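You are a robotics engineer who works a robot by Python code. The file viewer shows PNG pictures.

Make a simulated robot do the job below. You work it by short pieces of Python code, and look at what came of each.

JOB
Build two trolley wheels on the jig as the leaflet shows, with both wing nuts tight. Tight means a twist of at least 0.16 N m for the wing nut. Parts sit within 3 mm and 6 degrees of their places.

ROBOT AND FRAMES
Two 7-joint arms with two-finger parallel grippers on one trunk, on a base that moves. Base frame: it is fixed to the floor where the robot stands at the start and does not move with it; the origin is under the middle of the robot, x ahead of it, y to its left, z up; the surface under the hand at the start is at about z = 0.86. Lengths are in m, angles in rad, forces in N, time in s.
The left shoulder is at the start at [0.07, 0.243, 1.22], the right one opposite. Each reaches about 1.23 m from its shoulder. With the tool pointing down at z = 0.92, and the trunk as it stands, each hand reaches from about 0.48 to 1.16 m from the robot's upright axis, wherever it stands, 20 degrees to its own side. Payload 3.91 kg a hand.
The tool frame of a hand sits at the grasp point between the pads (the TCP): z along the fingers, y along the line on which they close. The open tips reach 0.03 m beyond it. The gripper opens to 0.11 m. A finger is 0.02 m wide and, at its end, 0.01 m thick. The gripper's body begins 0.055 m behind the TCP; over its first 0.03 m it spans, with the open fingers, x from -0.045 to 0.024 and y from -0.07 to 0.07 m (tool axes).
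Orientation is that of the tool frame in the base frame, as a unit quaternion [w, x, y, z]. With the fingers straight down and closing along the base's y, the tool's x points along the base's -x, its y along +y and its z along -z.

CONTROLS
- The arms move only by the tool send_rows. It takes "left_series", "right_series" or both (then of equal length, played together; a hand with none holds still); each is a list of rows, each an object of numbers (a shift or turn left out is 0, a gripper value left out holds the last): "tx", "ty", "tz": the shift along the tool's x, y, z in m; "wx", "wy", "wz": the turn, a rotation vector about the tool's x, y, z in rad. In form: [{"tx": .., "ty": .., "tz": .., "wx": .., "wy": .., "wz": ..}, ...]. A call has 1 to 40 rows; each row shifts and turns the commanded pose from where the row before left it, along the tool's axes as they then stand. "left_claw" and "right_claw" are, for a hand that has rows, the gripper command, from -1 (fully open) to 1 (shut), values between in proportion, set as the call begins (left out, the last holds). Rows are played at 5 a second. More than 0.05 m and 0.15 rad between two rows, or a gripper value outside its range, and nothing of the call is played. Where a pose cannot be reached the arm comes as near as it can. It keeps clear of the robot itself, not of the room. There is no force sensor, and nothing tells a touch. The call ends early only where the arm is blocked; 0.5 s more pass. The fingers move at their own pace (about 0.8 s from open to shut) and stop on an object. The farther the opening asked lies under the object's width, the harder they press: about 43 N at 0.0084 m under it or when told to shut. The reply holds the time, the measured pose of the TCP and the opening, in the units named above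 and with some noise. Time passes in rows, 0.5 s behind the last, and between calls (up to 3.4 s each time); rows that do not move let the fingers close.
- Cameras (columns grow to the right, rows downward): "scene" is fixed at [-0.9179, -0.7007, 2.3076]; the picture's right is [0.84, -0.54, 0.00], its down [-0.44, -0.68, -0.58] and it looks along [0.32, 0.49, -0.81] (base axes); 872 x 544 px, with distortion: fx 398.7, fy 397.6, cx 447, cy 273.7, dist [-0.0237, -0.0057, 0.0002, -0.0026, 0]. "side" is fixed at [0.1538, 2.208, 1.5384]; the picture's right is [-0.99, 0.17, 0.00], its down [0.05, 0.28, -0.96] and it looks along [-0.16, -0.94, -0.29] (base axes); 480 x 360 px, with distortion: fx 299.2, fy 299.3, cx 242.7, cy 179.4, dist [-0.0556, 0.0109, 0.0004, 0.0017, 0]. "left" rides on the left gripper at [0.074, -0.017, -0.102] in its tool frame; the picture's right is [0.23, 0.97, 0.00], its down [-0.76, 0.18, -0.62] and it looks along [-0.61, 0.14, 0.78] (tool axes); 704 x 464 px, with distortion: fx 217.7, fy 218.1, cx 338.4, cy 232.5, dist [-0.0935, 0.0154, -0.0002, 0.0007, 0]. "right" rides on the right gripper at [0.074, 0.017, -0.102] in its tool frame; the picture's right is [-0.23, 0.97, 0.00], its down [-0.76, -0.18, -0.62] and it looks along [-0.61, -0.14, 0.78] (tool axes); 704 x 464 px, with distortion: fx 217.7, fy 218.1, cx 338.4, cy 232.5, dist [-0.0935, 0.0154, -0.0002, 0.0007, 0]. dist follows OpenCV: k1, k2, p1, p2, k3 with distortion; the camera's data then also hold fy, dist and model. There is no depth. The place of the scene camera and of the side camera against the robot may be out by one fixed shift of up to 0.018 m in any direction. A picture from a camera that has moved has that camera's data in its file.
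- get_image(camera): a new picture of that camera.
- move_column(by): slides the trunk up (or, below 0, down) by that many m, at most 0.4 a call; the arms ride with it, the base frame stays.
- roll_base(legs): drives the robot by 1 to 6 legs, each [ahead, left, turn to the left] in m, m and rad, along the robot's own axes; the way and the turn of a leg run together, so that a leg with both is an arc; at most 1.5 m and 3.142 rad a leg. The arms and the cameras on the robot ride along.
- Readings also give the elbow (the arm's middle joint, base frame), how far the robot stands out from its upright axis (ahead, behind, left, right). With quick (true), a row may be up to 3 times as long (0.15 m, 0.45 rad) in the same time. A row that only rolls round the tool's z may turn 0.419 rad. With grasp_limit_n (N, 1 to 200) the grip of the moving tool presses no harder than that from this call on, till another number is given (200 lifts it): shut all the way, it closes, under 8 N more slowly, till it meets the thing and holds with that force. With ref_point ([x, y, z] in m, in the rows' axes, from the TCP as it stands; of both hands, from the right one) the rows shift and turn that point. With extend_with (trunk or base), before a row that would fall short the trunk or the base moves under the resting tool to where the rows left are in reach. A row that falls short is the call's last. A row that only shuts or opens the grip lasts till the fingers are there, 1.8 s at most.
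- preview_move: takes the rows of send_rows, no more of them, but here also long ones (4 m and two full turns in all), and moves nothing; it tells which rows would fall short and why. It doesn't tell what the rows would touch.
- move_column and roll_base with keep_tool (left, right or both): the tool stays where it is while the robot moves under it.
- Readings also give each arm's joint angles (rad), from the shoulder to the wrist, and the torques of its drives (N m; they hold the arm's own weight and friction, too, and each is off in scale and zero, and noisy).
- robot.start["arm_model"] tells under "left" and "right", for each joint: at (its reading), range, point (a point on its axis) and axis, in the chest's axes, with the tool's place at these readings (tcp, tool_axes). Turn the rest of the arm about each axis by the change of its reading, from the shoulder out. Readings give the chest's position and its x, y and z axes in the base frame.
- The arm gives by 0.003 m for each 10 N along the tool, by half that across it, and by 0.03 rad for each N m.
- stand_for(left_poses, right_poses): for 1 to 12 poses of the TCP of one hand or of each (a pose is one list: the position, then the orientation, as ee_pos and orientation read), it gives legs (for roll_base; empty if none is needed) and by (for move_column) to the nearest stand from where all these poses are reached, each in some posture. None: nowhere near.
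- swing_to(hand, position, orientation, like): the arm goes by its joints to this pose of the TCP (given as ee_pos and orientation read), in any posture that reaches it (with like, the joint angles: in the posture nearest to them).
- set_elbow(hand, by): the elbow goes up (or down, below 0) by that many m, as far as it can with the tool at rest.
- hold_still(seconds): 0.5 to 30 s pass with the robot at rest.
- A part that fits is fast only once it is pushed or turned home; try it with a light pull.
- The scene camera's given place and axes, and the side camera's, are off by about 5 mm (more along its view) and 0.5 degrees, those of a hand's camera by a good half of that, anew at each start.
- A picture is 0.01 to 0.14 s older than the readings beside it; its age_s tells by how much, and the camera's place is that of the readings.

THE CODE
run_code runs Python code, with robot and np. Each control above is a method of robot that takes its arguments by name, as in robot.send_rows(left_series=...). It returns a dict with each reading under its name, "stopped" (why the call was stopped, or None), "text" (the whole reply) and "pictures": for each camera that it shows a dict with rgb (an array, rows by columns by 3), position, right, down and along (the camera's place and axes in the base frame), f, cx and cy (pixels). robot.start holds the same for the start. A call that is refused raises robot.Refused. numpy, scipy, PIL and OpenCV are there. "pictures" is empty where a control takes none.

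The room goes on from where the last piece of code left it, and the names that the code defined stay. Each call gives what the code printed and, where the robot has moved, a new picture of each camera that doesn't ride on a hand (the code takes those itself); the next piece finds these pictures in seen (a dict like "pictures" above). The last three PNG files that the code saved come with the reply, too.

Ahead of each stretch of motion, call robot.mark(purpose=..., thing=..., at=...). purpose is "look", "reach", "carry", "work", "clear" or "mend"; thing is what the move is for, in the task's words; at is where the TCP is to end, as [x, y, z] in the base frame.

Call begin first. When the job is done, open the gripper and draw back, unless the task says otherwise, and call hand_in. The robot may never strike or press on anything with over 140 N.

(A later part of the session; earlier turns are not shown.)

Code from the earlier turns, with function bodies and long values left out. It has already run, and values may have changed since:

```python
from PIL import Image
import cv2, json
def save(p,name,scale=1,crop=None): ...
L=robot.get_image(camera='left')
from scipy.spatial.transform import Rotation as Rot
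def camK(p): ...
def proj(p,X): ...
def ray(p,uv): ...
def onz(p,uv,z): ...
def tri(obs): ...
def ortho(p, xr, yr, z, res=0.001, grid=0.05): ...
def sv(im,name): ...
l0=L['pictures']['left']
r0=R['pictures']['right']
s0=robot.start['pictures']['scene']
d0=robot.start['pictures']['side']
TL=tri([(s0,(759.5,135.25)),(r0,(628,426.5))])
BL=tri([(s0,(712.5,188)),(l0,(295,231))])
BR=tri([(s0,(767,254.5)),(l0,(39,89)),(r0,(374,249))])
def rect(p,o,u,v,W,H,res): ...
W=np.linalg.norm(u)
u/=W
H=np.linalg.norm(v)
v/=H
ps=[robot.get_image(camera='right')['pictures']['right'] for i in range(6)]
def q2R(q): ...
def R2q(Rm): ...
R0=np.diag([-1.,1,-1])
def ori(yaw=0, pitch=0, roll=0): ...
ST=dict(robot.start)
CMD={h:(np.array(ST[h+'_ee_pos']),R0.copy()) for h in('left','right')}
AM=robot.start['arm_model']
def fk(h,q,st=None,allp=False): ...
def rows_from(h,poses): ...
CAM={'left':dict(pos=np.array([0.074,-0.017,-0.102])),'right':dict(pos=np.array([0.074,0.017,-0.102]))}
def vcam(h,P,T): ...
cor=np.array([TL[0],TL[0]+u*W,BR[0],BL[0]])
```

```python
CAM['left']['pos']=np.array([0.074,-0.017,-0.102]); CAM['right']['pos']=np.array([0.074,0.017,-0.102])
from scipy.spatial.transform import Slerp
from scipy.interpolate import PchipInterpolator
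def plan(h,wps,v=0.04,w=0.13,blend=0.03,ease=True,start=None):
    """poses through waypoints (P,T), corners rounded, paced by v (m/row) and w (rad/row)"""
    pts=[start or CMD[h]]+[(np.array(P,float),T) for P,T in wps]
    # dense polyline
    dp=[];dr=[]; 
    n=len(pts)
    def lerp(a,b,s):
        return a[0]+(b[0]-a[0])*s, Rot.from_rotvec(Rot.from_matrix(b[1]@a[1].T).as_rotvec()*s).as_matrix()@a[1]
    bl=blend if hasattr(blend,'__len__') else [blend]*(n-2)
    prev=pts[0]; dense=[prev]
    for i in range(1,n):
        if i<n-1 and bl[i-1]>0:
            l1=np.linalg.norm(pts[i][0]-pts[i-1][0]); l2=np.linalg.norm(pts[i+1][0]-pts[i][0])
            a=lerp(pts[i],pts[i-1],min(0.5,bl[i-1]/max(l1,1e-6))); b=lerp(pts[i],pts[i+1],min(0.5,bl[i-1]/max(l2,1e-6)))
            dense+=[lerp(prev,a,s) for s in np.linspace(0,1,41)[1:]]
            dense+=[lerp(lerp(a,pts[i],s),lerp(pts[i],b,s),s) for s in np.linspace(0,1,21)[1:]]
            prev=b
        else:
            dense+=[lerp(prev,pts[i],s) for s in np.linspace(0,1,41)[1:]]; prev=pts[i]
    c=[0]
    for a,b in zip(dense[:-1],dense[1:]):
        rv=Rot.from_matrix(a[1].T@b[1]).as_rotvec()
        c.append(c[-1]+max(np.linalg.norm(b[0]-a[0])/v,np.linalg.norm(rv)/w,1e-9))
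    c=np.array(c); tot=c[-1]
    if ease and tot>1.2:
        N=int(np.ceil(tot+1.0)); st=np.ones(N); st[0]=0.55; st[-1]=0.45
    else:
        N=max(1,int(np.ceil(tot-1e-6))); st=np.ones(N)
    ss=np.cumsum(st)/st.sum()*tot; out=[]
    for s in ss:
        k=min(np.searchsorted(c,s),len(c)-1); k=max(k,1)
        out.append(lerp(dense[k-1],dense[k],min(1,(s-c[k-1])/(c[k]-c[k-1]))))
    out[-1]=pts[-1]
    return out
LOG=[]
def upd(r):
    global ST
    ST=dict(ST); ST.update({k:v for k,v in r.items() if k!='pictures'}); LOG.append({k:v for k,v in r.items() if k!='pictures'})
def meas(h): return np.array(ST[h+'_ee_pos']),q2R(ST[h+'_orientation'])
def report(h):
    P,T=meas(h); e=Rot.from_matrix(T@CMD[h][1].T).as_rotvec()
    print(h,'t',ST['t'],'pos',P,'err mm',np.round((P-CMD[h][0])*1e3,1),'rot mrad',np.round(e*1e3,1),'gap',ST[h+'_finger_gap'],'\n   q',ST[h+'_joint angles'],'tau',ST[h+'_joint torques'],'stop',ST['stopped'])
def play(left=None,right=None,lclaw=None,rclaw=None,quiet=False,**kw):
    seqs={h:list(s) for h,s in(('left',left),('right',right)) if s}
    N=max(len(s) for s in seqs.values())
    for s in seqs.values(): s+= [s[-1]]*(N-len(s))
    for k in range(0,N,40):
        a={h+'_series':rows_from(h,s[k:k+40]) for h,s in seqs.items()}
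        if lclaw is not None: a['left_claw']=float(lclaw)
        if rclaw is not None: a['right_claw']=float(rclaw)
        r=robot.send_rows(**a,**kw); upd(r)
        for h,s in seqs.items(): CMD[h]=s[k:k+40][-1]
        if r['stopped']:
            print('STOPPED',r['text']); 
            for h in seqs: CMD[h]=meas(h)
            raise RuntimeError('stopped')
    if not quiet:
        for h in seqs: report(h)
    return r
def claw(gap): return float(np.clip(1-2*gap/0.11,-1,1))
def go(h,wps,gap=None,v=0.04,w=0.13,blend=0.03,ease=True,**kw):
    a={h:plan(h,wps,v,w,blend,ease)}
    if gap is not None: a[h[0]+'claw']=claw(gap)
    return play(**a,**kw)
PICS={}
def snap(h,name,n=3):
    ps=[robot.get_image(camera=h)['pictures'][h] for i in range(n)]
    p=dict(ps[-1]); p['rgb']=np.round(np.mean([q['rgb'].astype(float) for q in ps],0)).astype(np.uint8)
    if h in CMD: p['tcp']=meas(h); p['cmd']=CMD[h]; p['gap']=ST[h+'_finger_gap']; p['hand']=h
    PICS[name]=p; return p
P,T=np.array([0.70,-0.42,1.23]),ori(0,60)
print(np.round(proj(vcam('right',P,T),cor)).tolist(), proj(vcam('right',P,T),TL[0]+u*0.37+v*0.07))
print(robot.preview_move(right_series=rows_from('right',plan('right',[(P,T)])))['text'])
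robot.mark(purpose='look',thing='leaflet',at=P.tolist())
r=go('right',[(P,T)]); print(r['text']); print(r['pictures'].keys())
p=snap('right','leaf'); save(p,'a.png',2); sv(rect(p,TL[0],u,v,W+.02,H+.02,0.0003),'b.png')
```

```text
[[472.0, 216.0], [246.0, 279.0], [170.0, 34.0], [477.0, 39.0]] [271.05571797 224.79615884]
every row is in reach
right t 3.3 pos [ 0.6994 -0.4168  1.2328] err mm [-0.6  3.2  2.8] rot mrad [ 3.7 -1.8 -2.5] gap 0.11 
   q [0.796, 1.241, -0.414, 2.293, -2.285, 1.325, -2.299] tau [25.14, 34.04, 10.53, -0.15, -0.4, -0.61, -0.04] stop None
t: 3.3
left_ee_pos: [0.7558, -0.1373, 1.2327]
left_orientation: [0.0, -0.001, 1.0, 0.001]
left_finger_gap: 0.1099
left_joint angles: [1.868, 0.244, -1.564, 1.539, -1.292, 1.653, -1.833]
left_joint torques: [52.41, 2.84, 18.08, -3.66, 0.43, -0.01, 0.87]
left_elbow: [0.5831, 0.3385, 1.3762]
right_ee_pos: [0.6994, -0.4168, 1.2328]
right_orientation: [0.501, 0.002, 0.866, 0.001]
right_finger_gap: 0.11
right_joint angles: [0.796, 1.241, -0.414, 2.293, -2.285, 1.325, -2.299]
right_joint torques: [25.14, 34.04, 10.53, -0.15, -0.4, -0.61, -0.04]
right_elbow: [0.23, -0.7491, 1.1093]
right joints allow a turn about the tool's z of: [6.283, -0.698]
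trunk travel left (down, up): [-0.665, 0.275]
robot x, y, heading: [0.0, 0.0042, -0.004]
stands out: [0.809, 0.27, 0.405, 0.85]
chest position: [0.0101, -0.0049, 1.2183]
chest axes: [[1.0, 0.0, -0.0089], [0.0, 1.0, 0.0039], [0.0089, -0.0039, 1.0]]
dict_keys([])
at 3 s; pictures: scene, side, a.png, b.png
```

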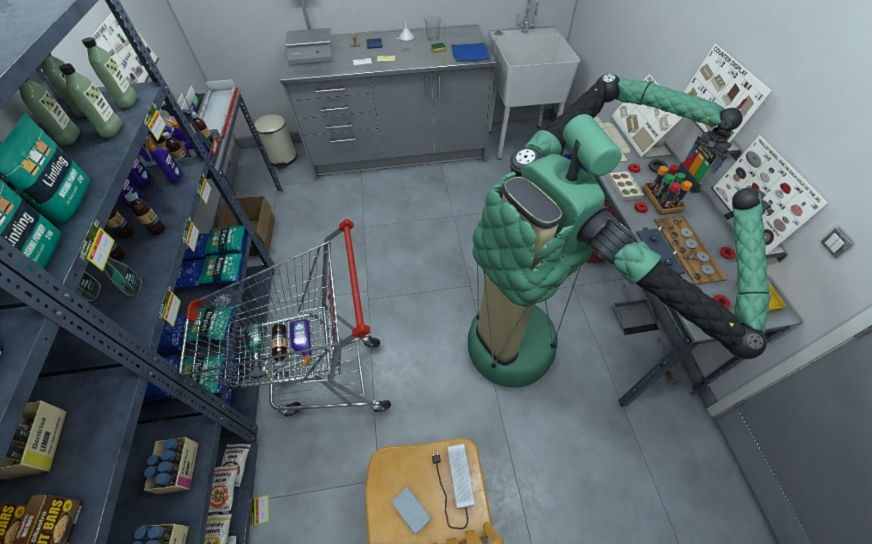

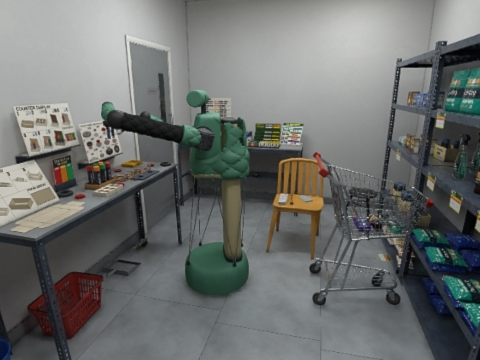

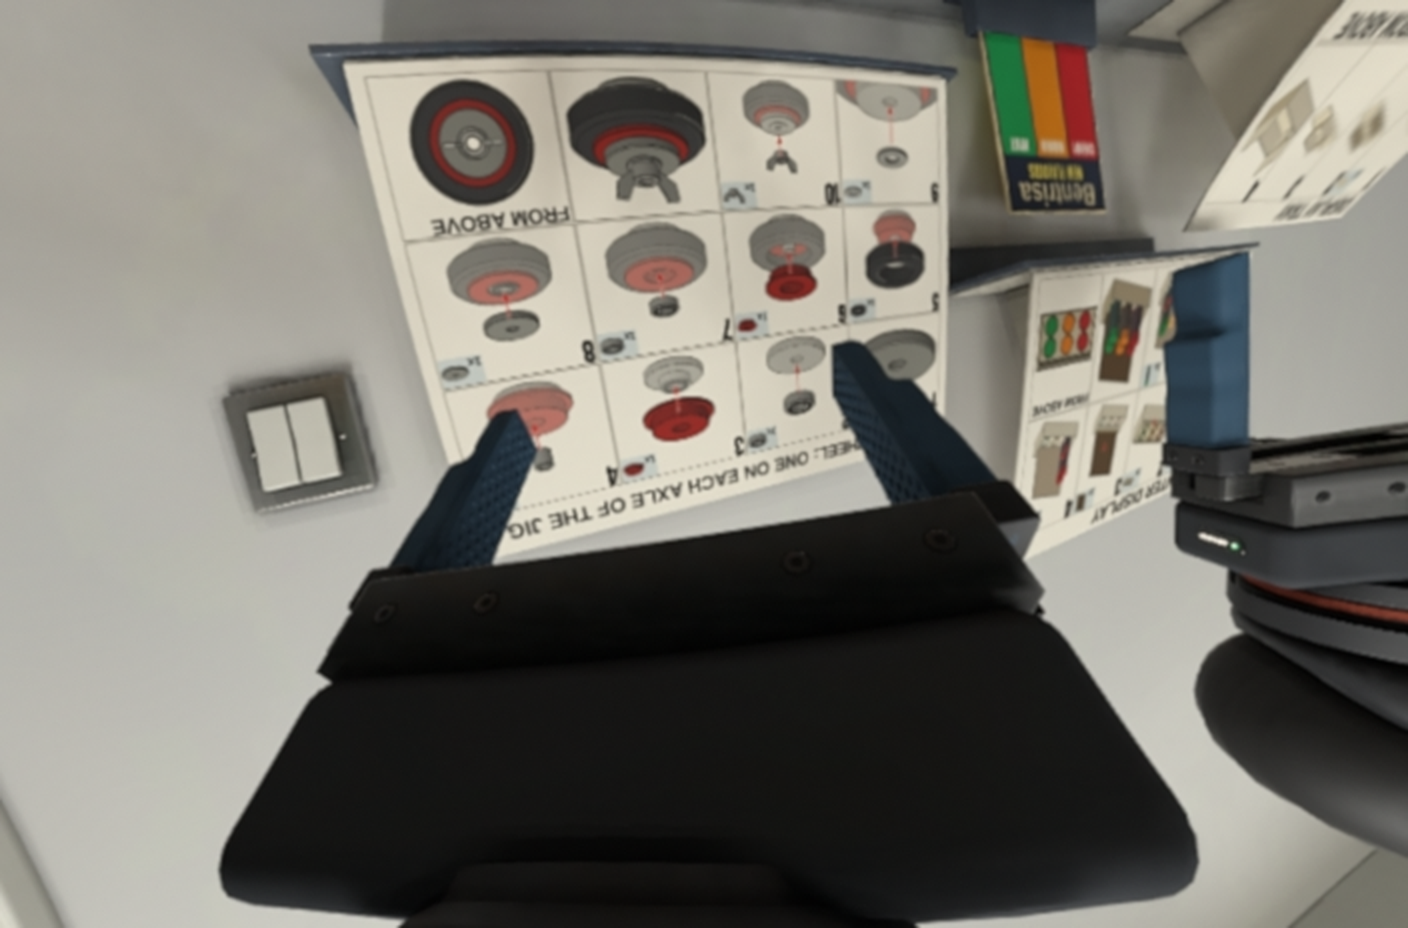

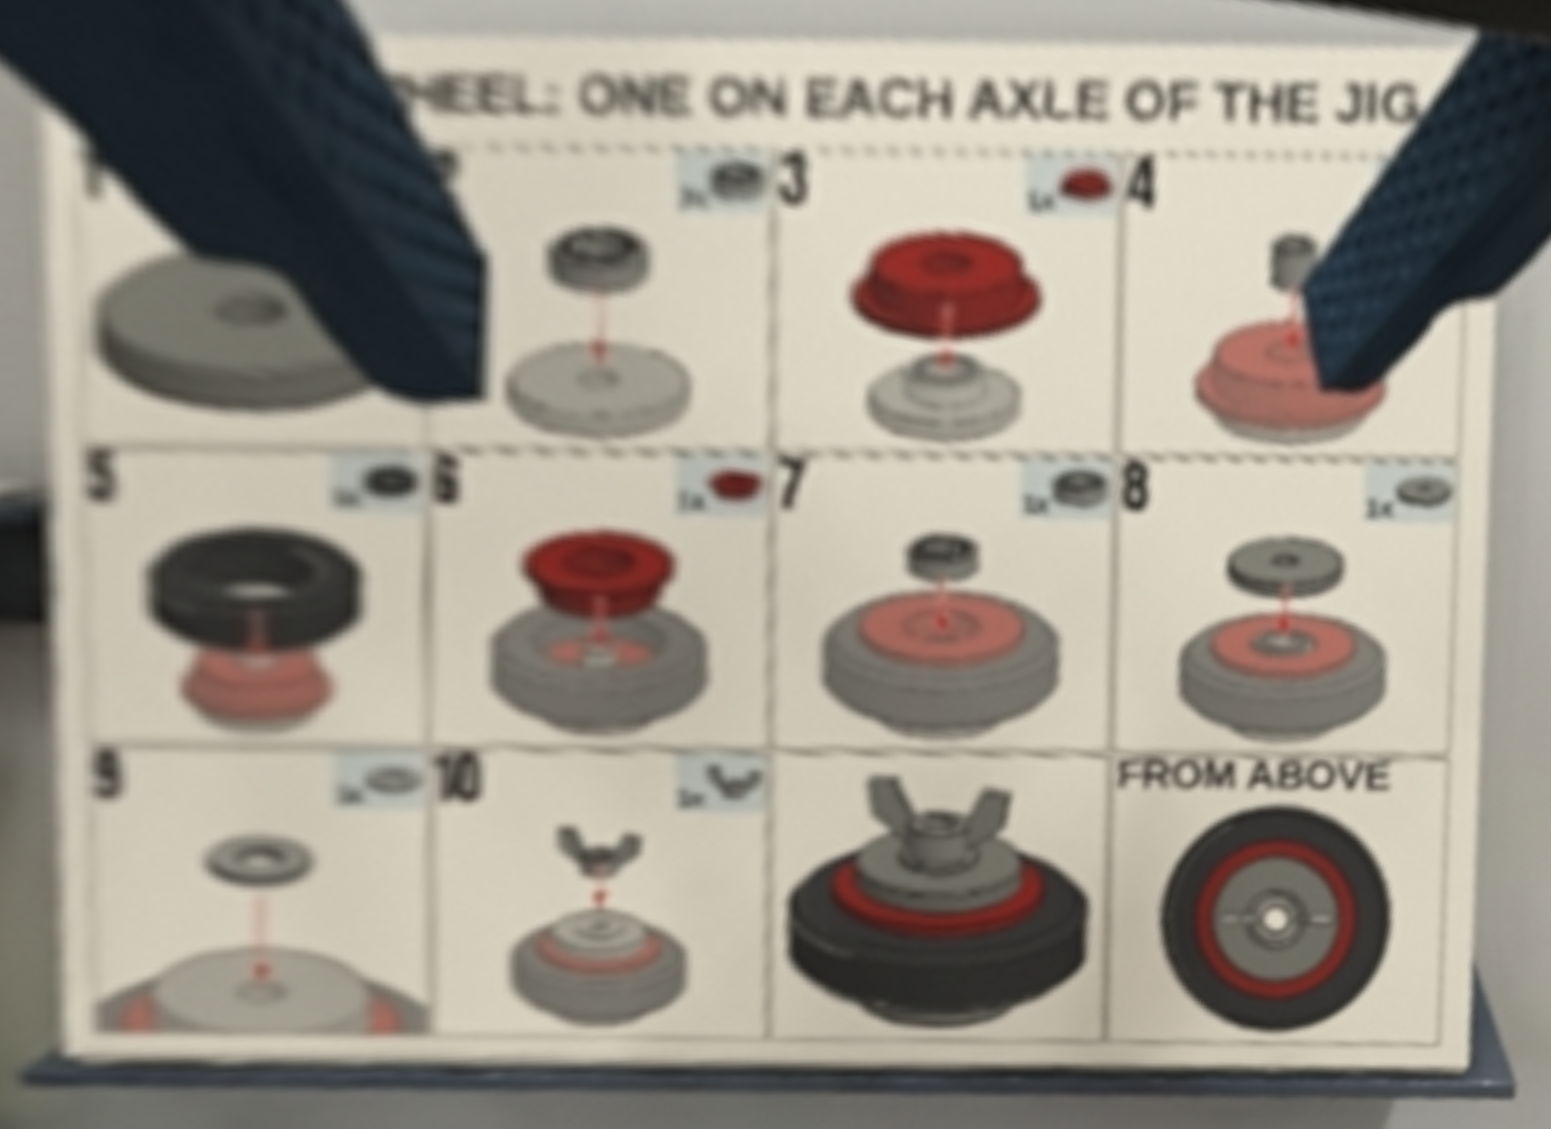

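```python
p=PICS['leaf']; print(p['position'], vcam('right',*meas('right'))['position'], vcam('right',*CMD['right'])['position'],p['age_s'])
print('tipB',tri([(r0,(1011/2,153/2)),(s0,(590+345/4,100+605/4))]))
print('tipA',tri([(r0,(1156/2,204/2)),(s0,(590+286/4,100+510/4))]))
print('hexB',tri([(r0,(955/2,148/2)),(s0,(590+314/4,100+642/4))]))
print('disc',tri([(r0,(944/2,334/2)),(l0,(494/2,121/2))]),tri([(r0,(987/2,356/2)),(l0,(556/2,185/2))]))
print('tray corner',tri([(r0,(1034/2,405/2)),(l0,(634/2,297/2))]))
print('jig screw',tri([(r0,(1126/2,212/2)),(l0,(737/2,36/2))]))
for P,T in [((0.585,-0.40,1.06),ori(-23)),((0.57,-0.40,1.06),ori(-10)),((0.57,-0.40,1.04),ori(-23))]:
    print(np.round(proj(vcam('right',np.array(P),T),[[0.585,-0.185,0.88],[0.585,-0.185,0.97],[0.525,-0.32,0.88],[0.525,-0.32,0.97],[0.648,-0.452,0.87],[0.76,-0.25,0.87],[0.55,-0.6,0.87],[0.41,-0.6,0.87]])).tolist())
```

```text
[ 0.5724 -0.3976  1.2217] [ 0.57413084 -0.39944229  1.21955809] [ 0.57466541 -0.403       1.21691412] 0.036
tipB (array([ 0.52409991, -0.32614136,  0.95820199]), [0.0017616815353707943, 0.001761681535370781])
tipA (array([ 0.58121776, -0.19661716,  0.96049523]), [0.0025997696813738454, 0.0025997696813738467])
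hexB (array([ 0.52424812, -0.32606494,  0.88390853]), [0.00276170382314784, 0.0027617038231478068])
disc (array([ 0.70609179, -0.31473952,  0.87571832]), [0.00377870576599388, 0.003778705765994016]) (array([ 0.74629837, -0.25681628,  0.87379572]), [0.0038386711487490427, 0.003838671148749093])
tray corner (array([ 0.83909639, -0.16836064,  0.86287822]), [0.005612816606455826, 0.005612816606455785])
jig screw (array([ 0.60746542, -0.12720362,  0.86885031]), [0.007403761696167138, 0.00740376169616734])
[[514.0, 15.0], [619.0, -26.0], [367.0, 46.0], [381.0, 35.0], [335.0, 193.0], [489.0, 177.0], [223.0, 199.0], [140.0, 126.0]]
[[517.0, 81.0], [590.0, 89.0], [390.0, 72.0], [414.0, 74.0], [327.0, 199.0], [467.0, 213.0], [210.0, 182.0], [135.0, 87.0]]
[[531.0, 28.0], [659.0, -10.0], [378.0, 59.0], [398.0, 55.0], [341.0, 207.0], [499.0, 191.0], [225.0, 212.0], [139.0, 140.0]]
at 3 s; pictures: none, as the robot has not moved
```

```python
def tool_from_pic(h,p):
    T=camK(p)[2].T@CAM[h]['R']; return np.array(p['position'])-T@CAM[h]['pos'],T
for i in range(2):
    p=robot.get_image(camera='right')['pictures']['right']; P,T=tool_from_pic('right',p); print(P,Rot.from_matrix(T@CMD['right'][1].T).as_rotvec(),p['age_s'])
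p=robot.get_image(camera='left')['pictures']['left']; print(tool_from_pic('left',p)[0],tool_from_pic('left',l0)[0],tool_from_pic('right',r0)[0])
r=robot.preview_move(right_series=[dict(tx=0.0)]); print(r.keys()); print(r['text'])
```

```text
[ 0.69773277 -0.41466069  1.23472422] [ 0.00106959  0.00034661 -0.00037285] 0.036
[ 0.69773277 -0.41466069  1.23472422] [ 0.00106959  0.00034661 -0.00037285] 0.036
[ 0.75507368 -0.13704216  1.23358577] [ 0.75536565 -0.13744807  1.23373435] [ 0.53949585 -0.5884      1.2380522 ]
dict_keys(['stopped', 'text', 'every row is in reach', 'pictures'])
every row is in reach
at 3 s; pictures: scene, side
```

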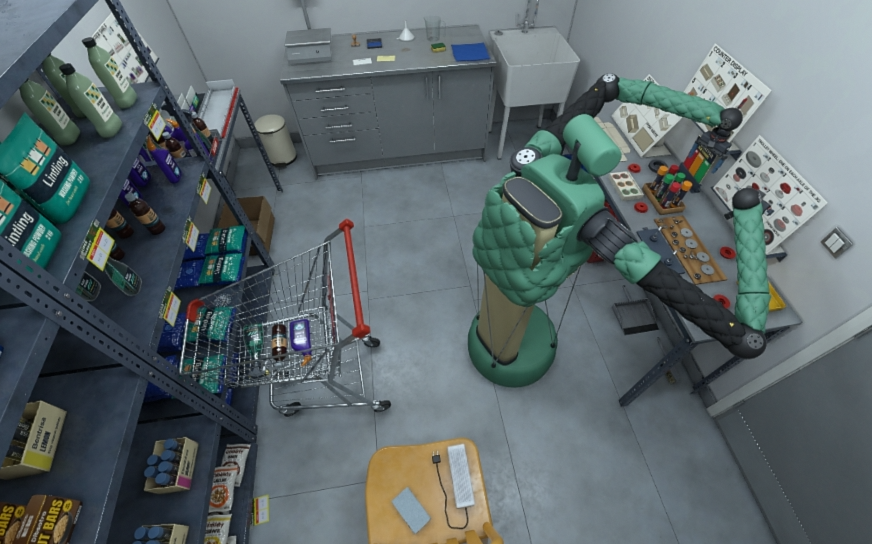

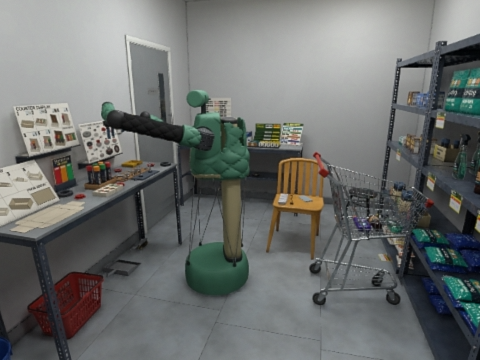

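```python
robot.mark(purpose='reach',thing='disc for the first wheel',at=[0.648,-0.452,0.90])
go('right',[((0.585,-0.42,1.05),ori(-10))])
p=snap('right','v1'); print(tool_from_pic('right',p)[0]); save(p,'a.png',2); sv(ortho(p,(0.42,0.86),(-0.68,-0.08),0.872,res=0.0004),'b.png')
```

```text
right t 5.6 pos [ 0.5843 -0.417   1.0504] err mm [-0.7  3.   0.4] rot mrad [-0.2 -2.   0.3] gap 0.11 
   q [0.801, 1.25, -0.634, 2.218, -1.646, 1.854, -2.121] tau [27.81, 34.71, 11.59, 2.61, 0.0, -0.16, -0.2] stop None
[ 0.58422362 -0.41777891  1.05137825]
at 6 s; pictures: scene, side, a.png, b.png
```

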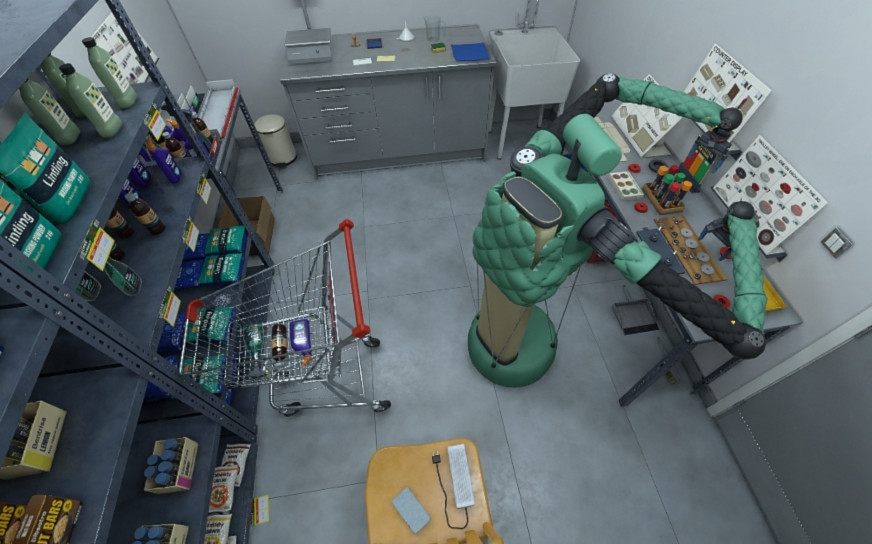

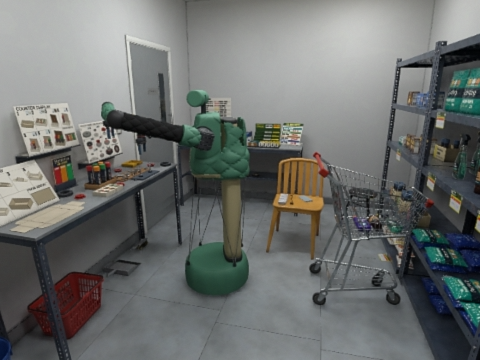

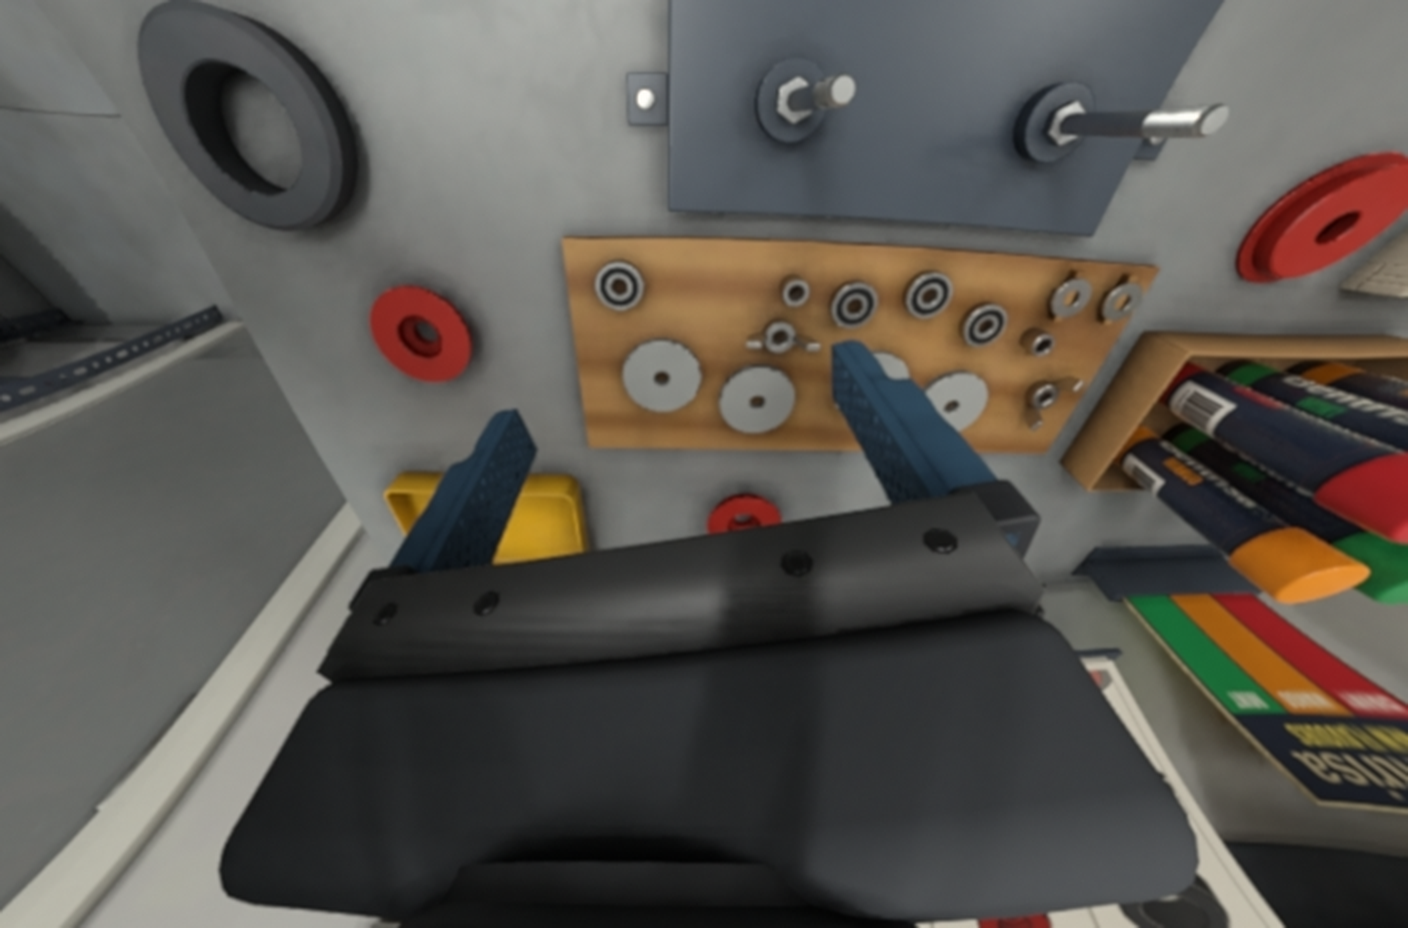

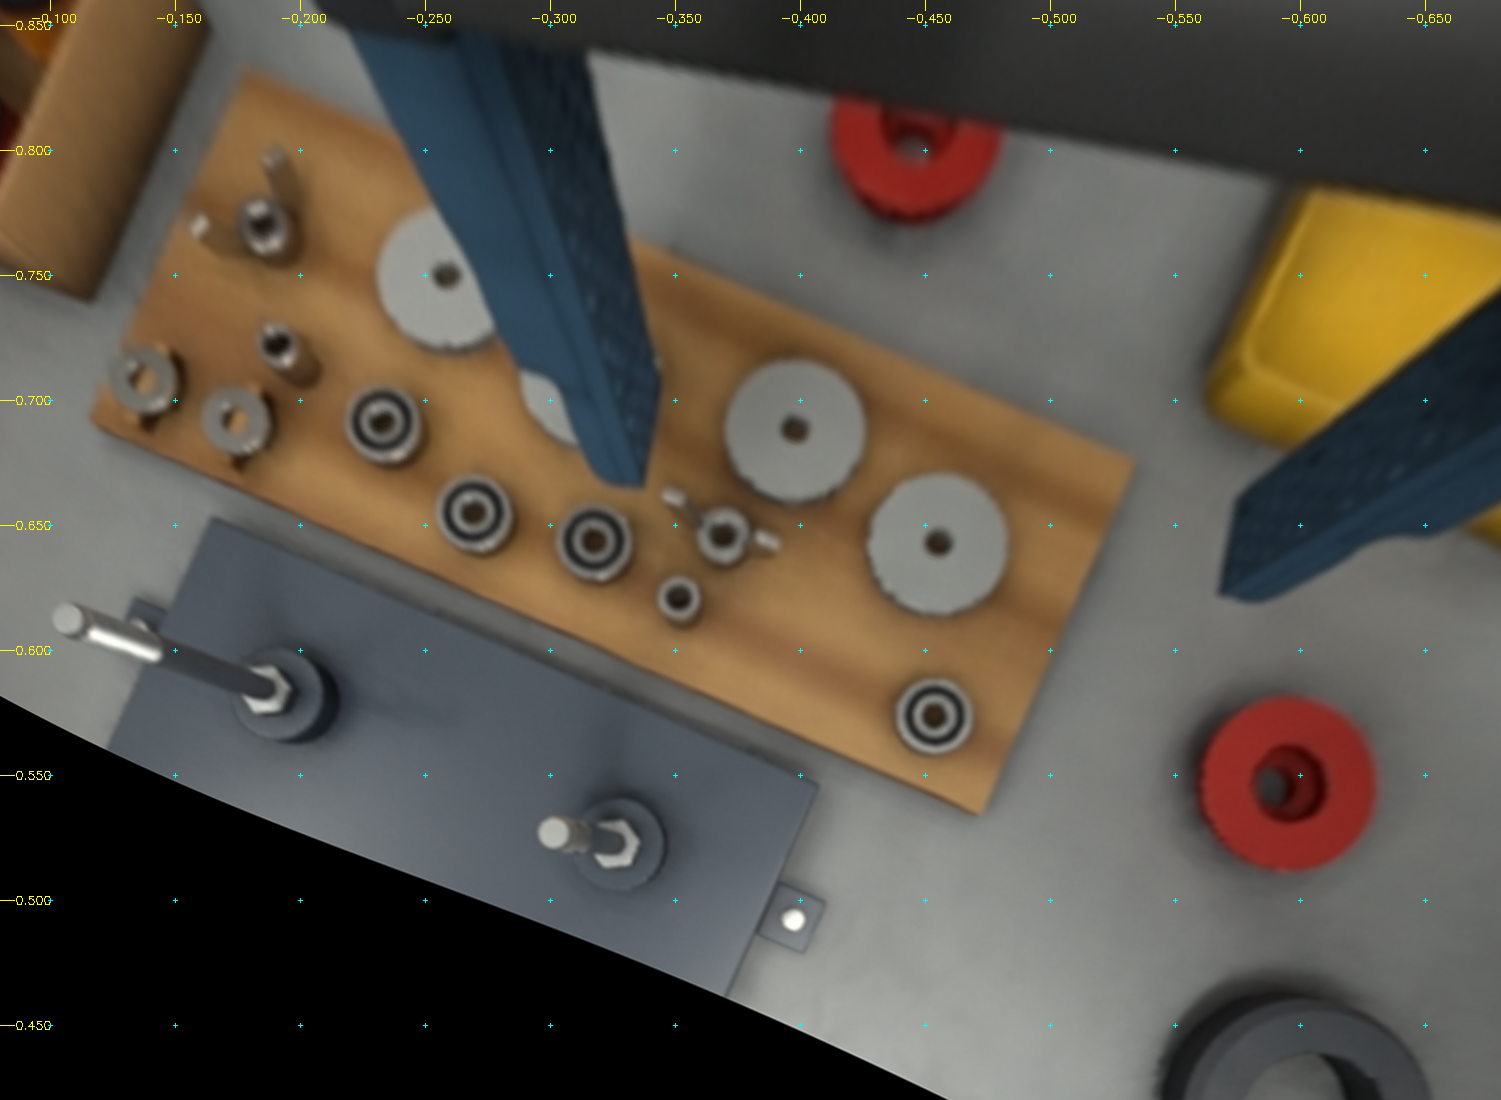

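```python
p=PICS['v1']
save(p,'a.png',6,(360,10,630,100)); save(p,'b.png',7,(360,120,590,230)); save(p,'c.png',4,(50,0,380,230))
a=robot.get_image(camera='right')['pictures']['right']['rgb'].astype(float); b=robot.get_image(camera='right')['pictures']['right']['rgb'].astype(float); print((a-b).std())
```

```text
2.8417282713096093
at 6 s; pictures: a.png, b.png, c.png
```

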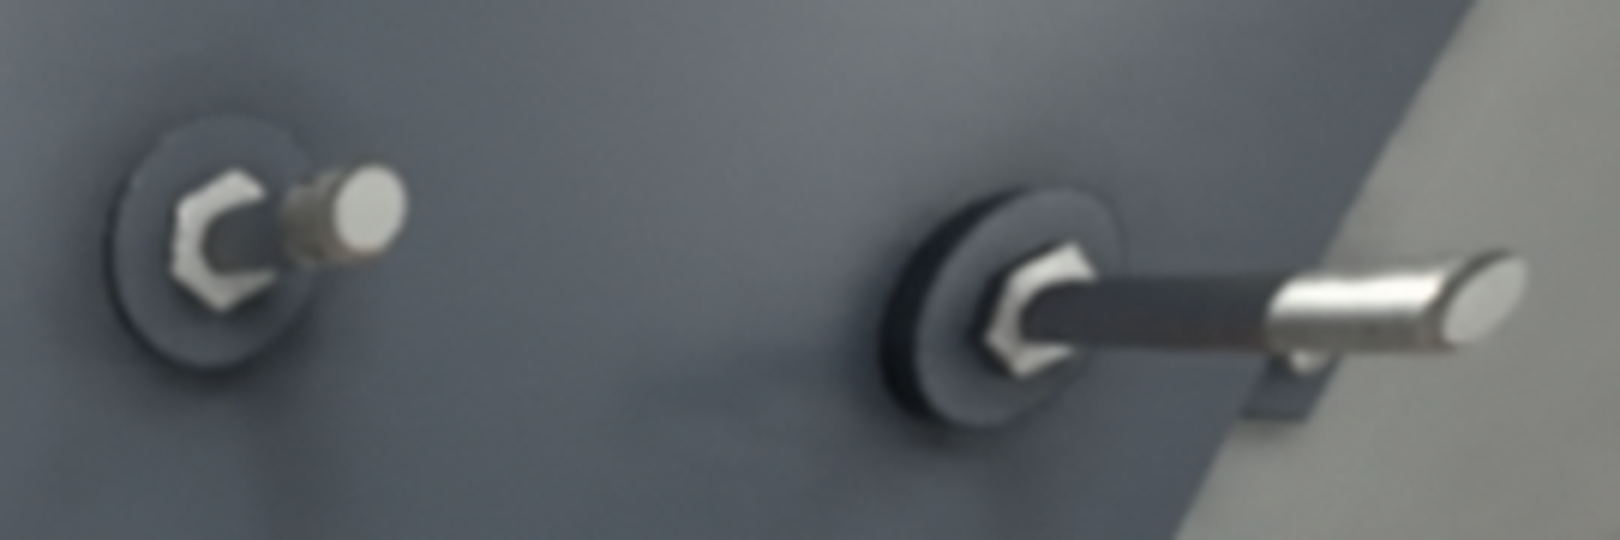

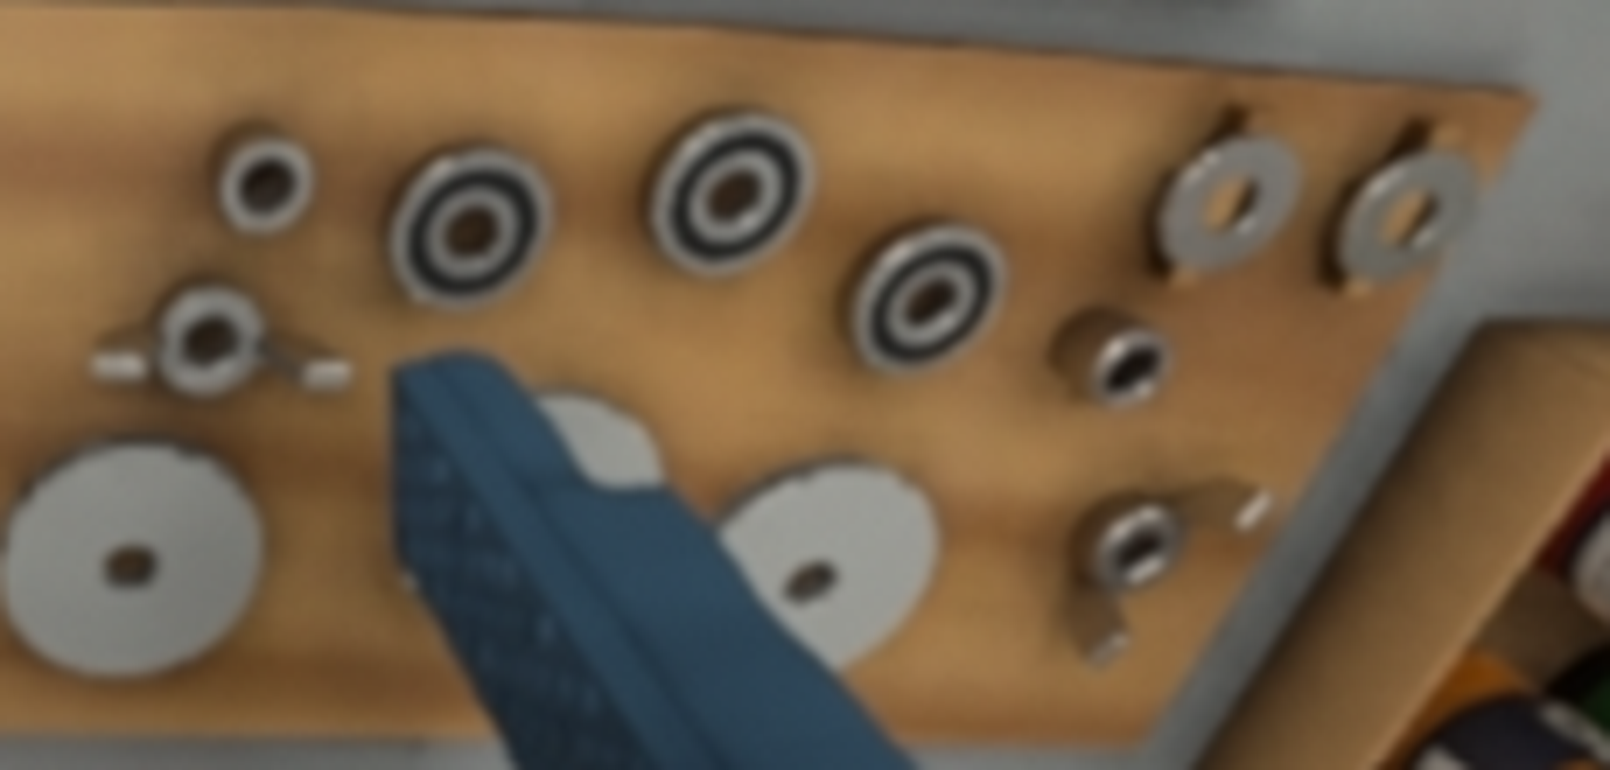

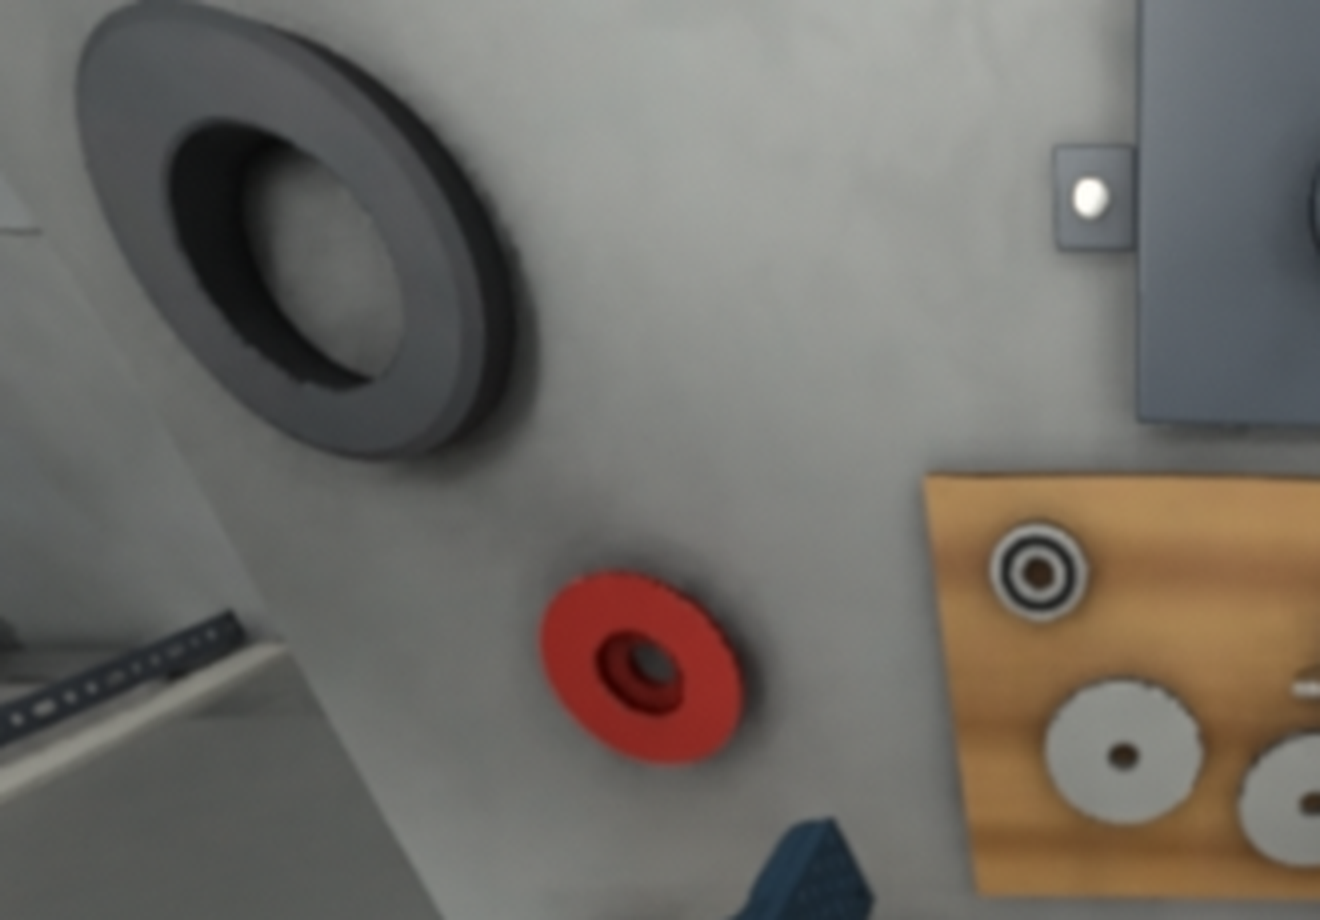

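```python
from scipy.ndimage import map_coordinates, gaussian_filter1d
from scipy.optimize import least_squares
def overlay(p,pts_list,crop,scale,name,cols=None,marks=None):
    im=np.array(Image.fromarray(p['rgb']).crop(crop).resize(((crop[2]-crop[0])*scale,(crop[3]-crop[1])*scale),Image.BICUBIC))
    for i,uv in enumerate(pts_list):
        col=(cols[i] if cols else [(0,255,0),(255,0,255),(0,255,255),(255,255,0)][i%4])
        for q in np.reshape(uv,(-1,2)):
            x=(q[0]-crop[0]+0.5)*scale-0.5; y=(q[1]-crop[1]+0.5)*scale-0.5
            if abs(x)<1e4 and abs(y)<1e4: cv2.circle(im,(int(round(x*8)),int(round(y*8))),10,col,-1,cv2.LINE_AA,3)
    if name: sv(im,name)
    return im
p=PICS['v1']; P,T=tool_from_pic('right',p)
pts=[]
for sy in(1,-1):
    for z in(0.03,0.0):
        pts.append(proj(p,np.array([P+T@np.array([x,sy*y,z]) for x in np.linspace(-0.01,0.01,5) for y in(0.055,0.065)])))
overlay(p,pts,(190,150,510,290),5,'a.png')
```

```text
at 6 s; pictures: a.png
```

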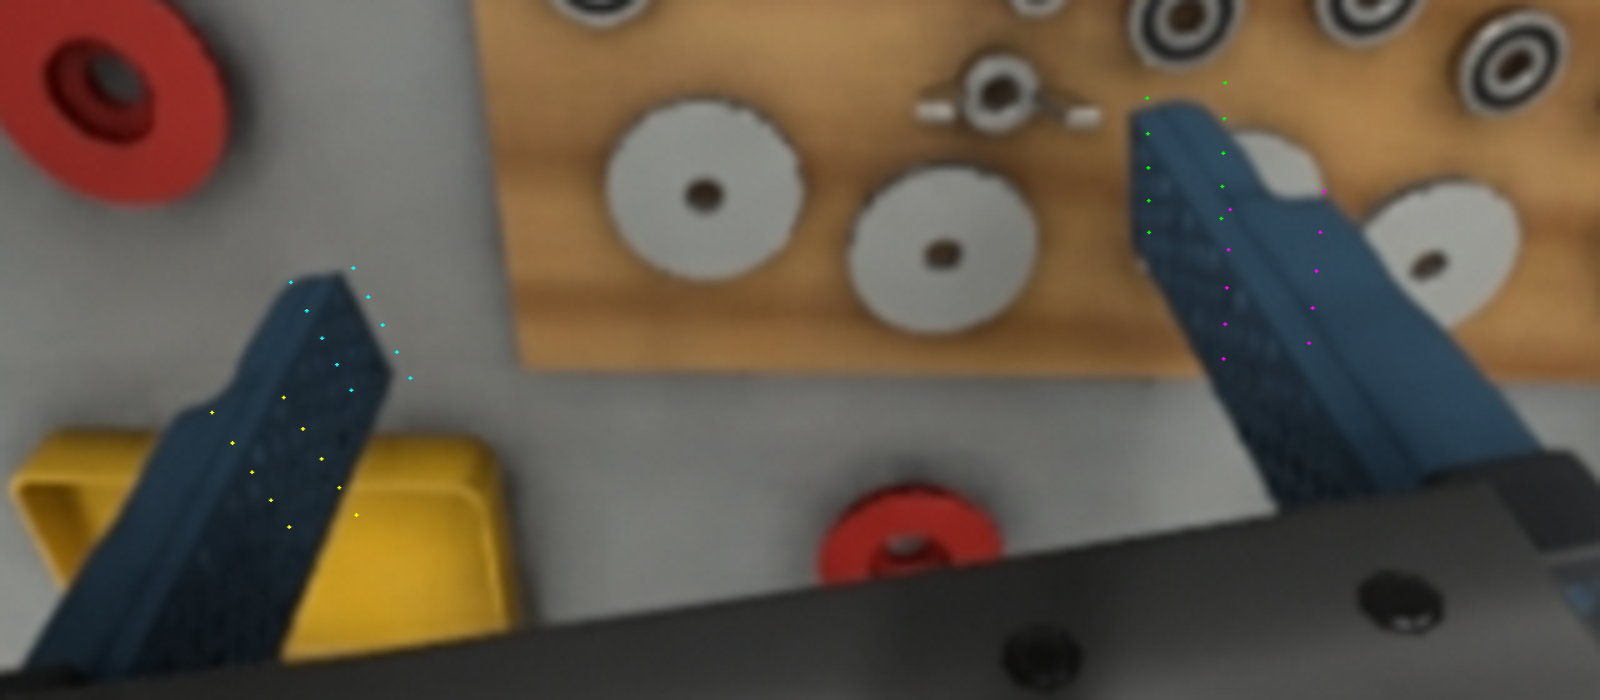

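```python
go('right',[((0.643,-0.457,0.945),ori(0))],gap=0.074)
p=snap('right','v2'); print(tool_from_pic('right',p)[0]); save(p,'a.png',2)
```

```text
right t 7.1 pos [ 0.643  -0.4541  0.9461] err mm [0.  2.9 1.1] rot mrad [-2.  0.  0.] gap 0.074 
   q [0.714, 1.211, -0.716, 2.047, -1.808, 1.717, -2.445] tau [28.67, 39.08, 11.76, 6.3, -0.16, -0.19, -0.07] stop None
[ 0.64386631 -0.45465003  0.94627828]
at 7 s; pictures: scene, side, a.png
```

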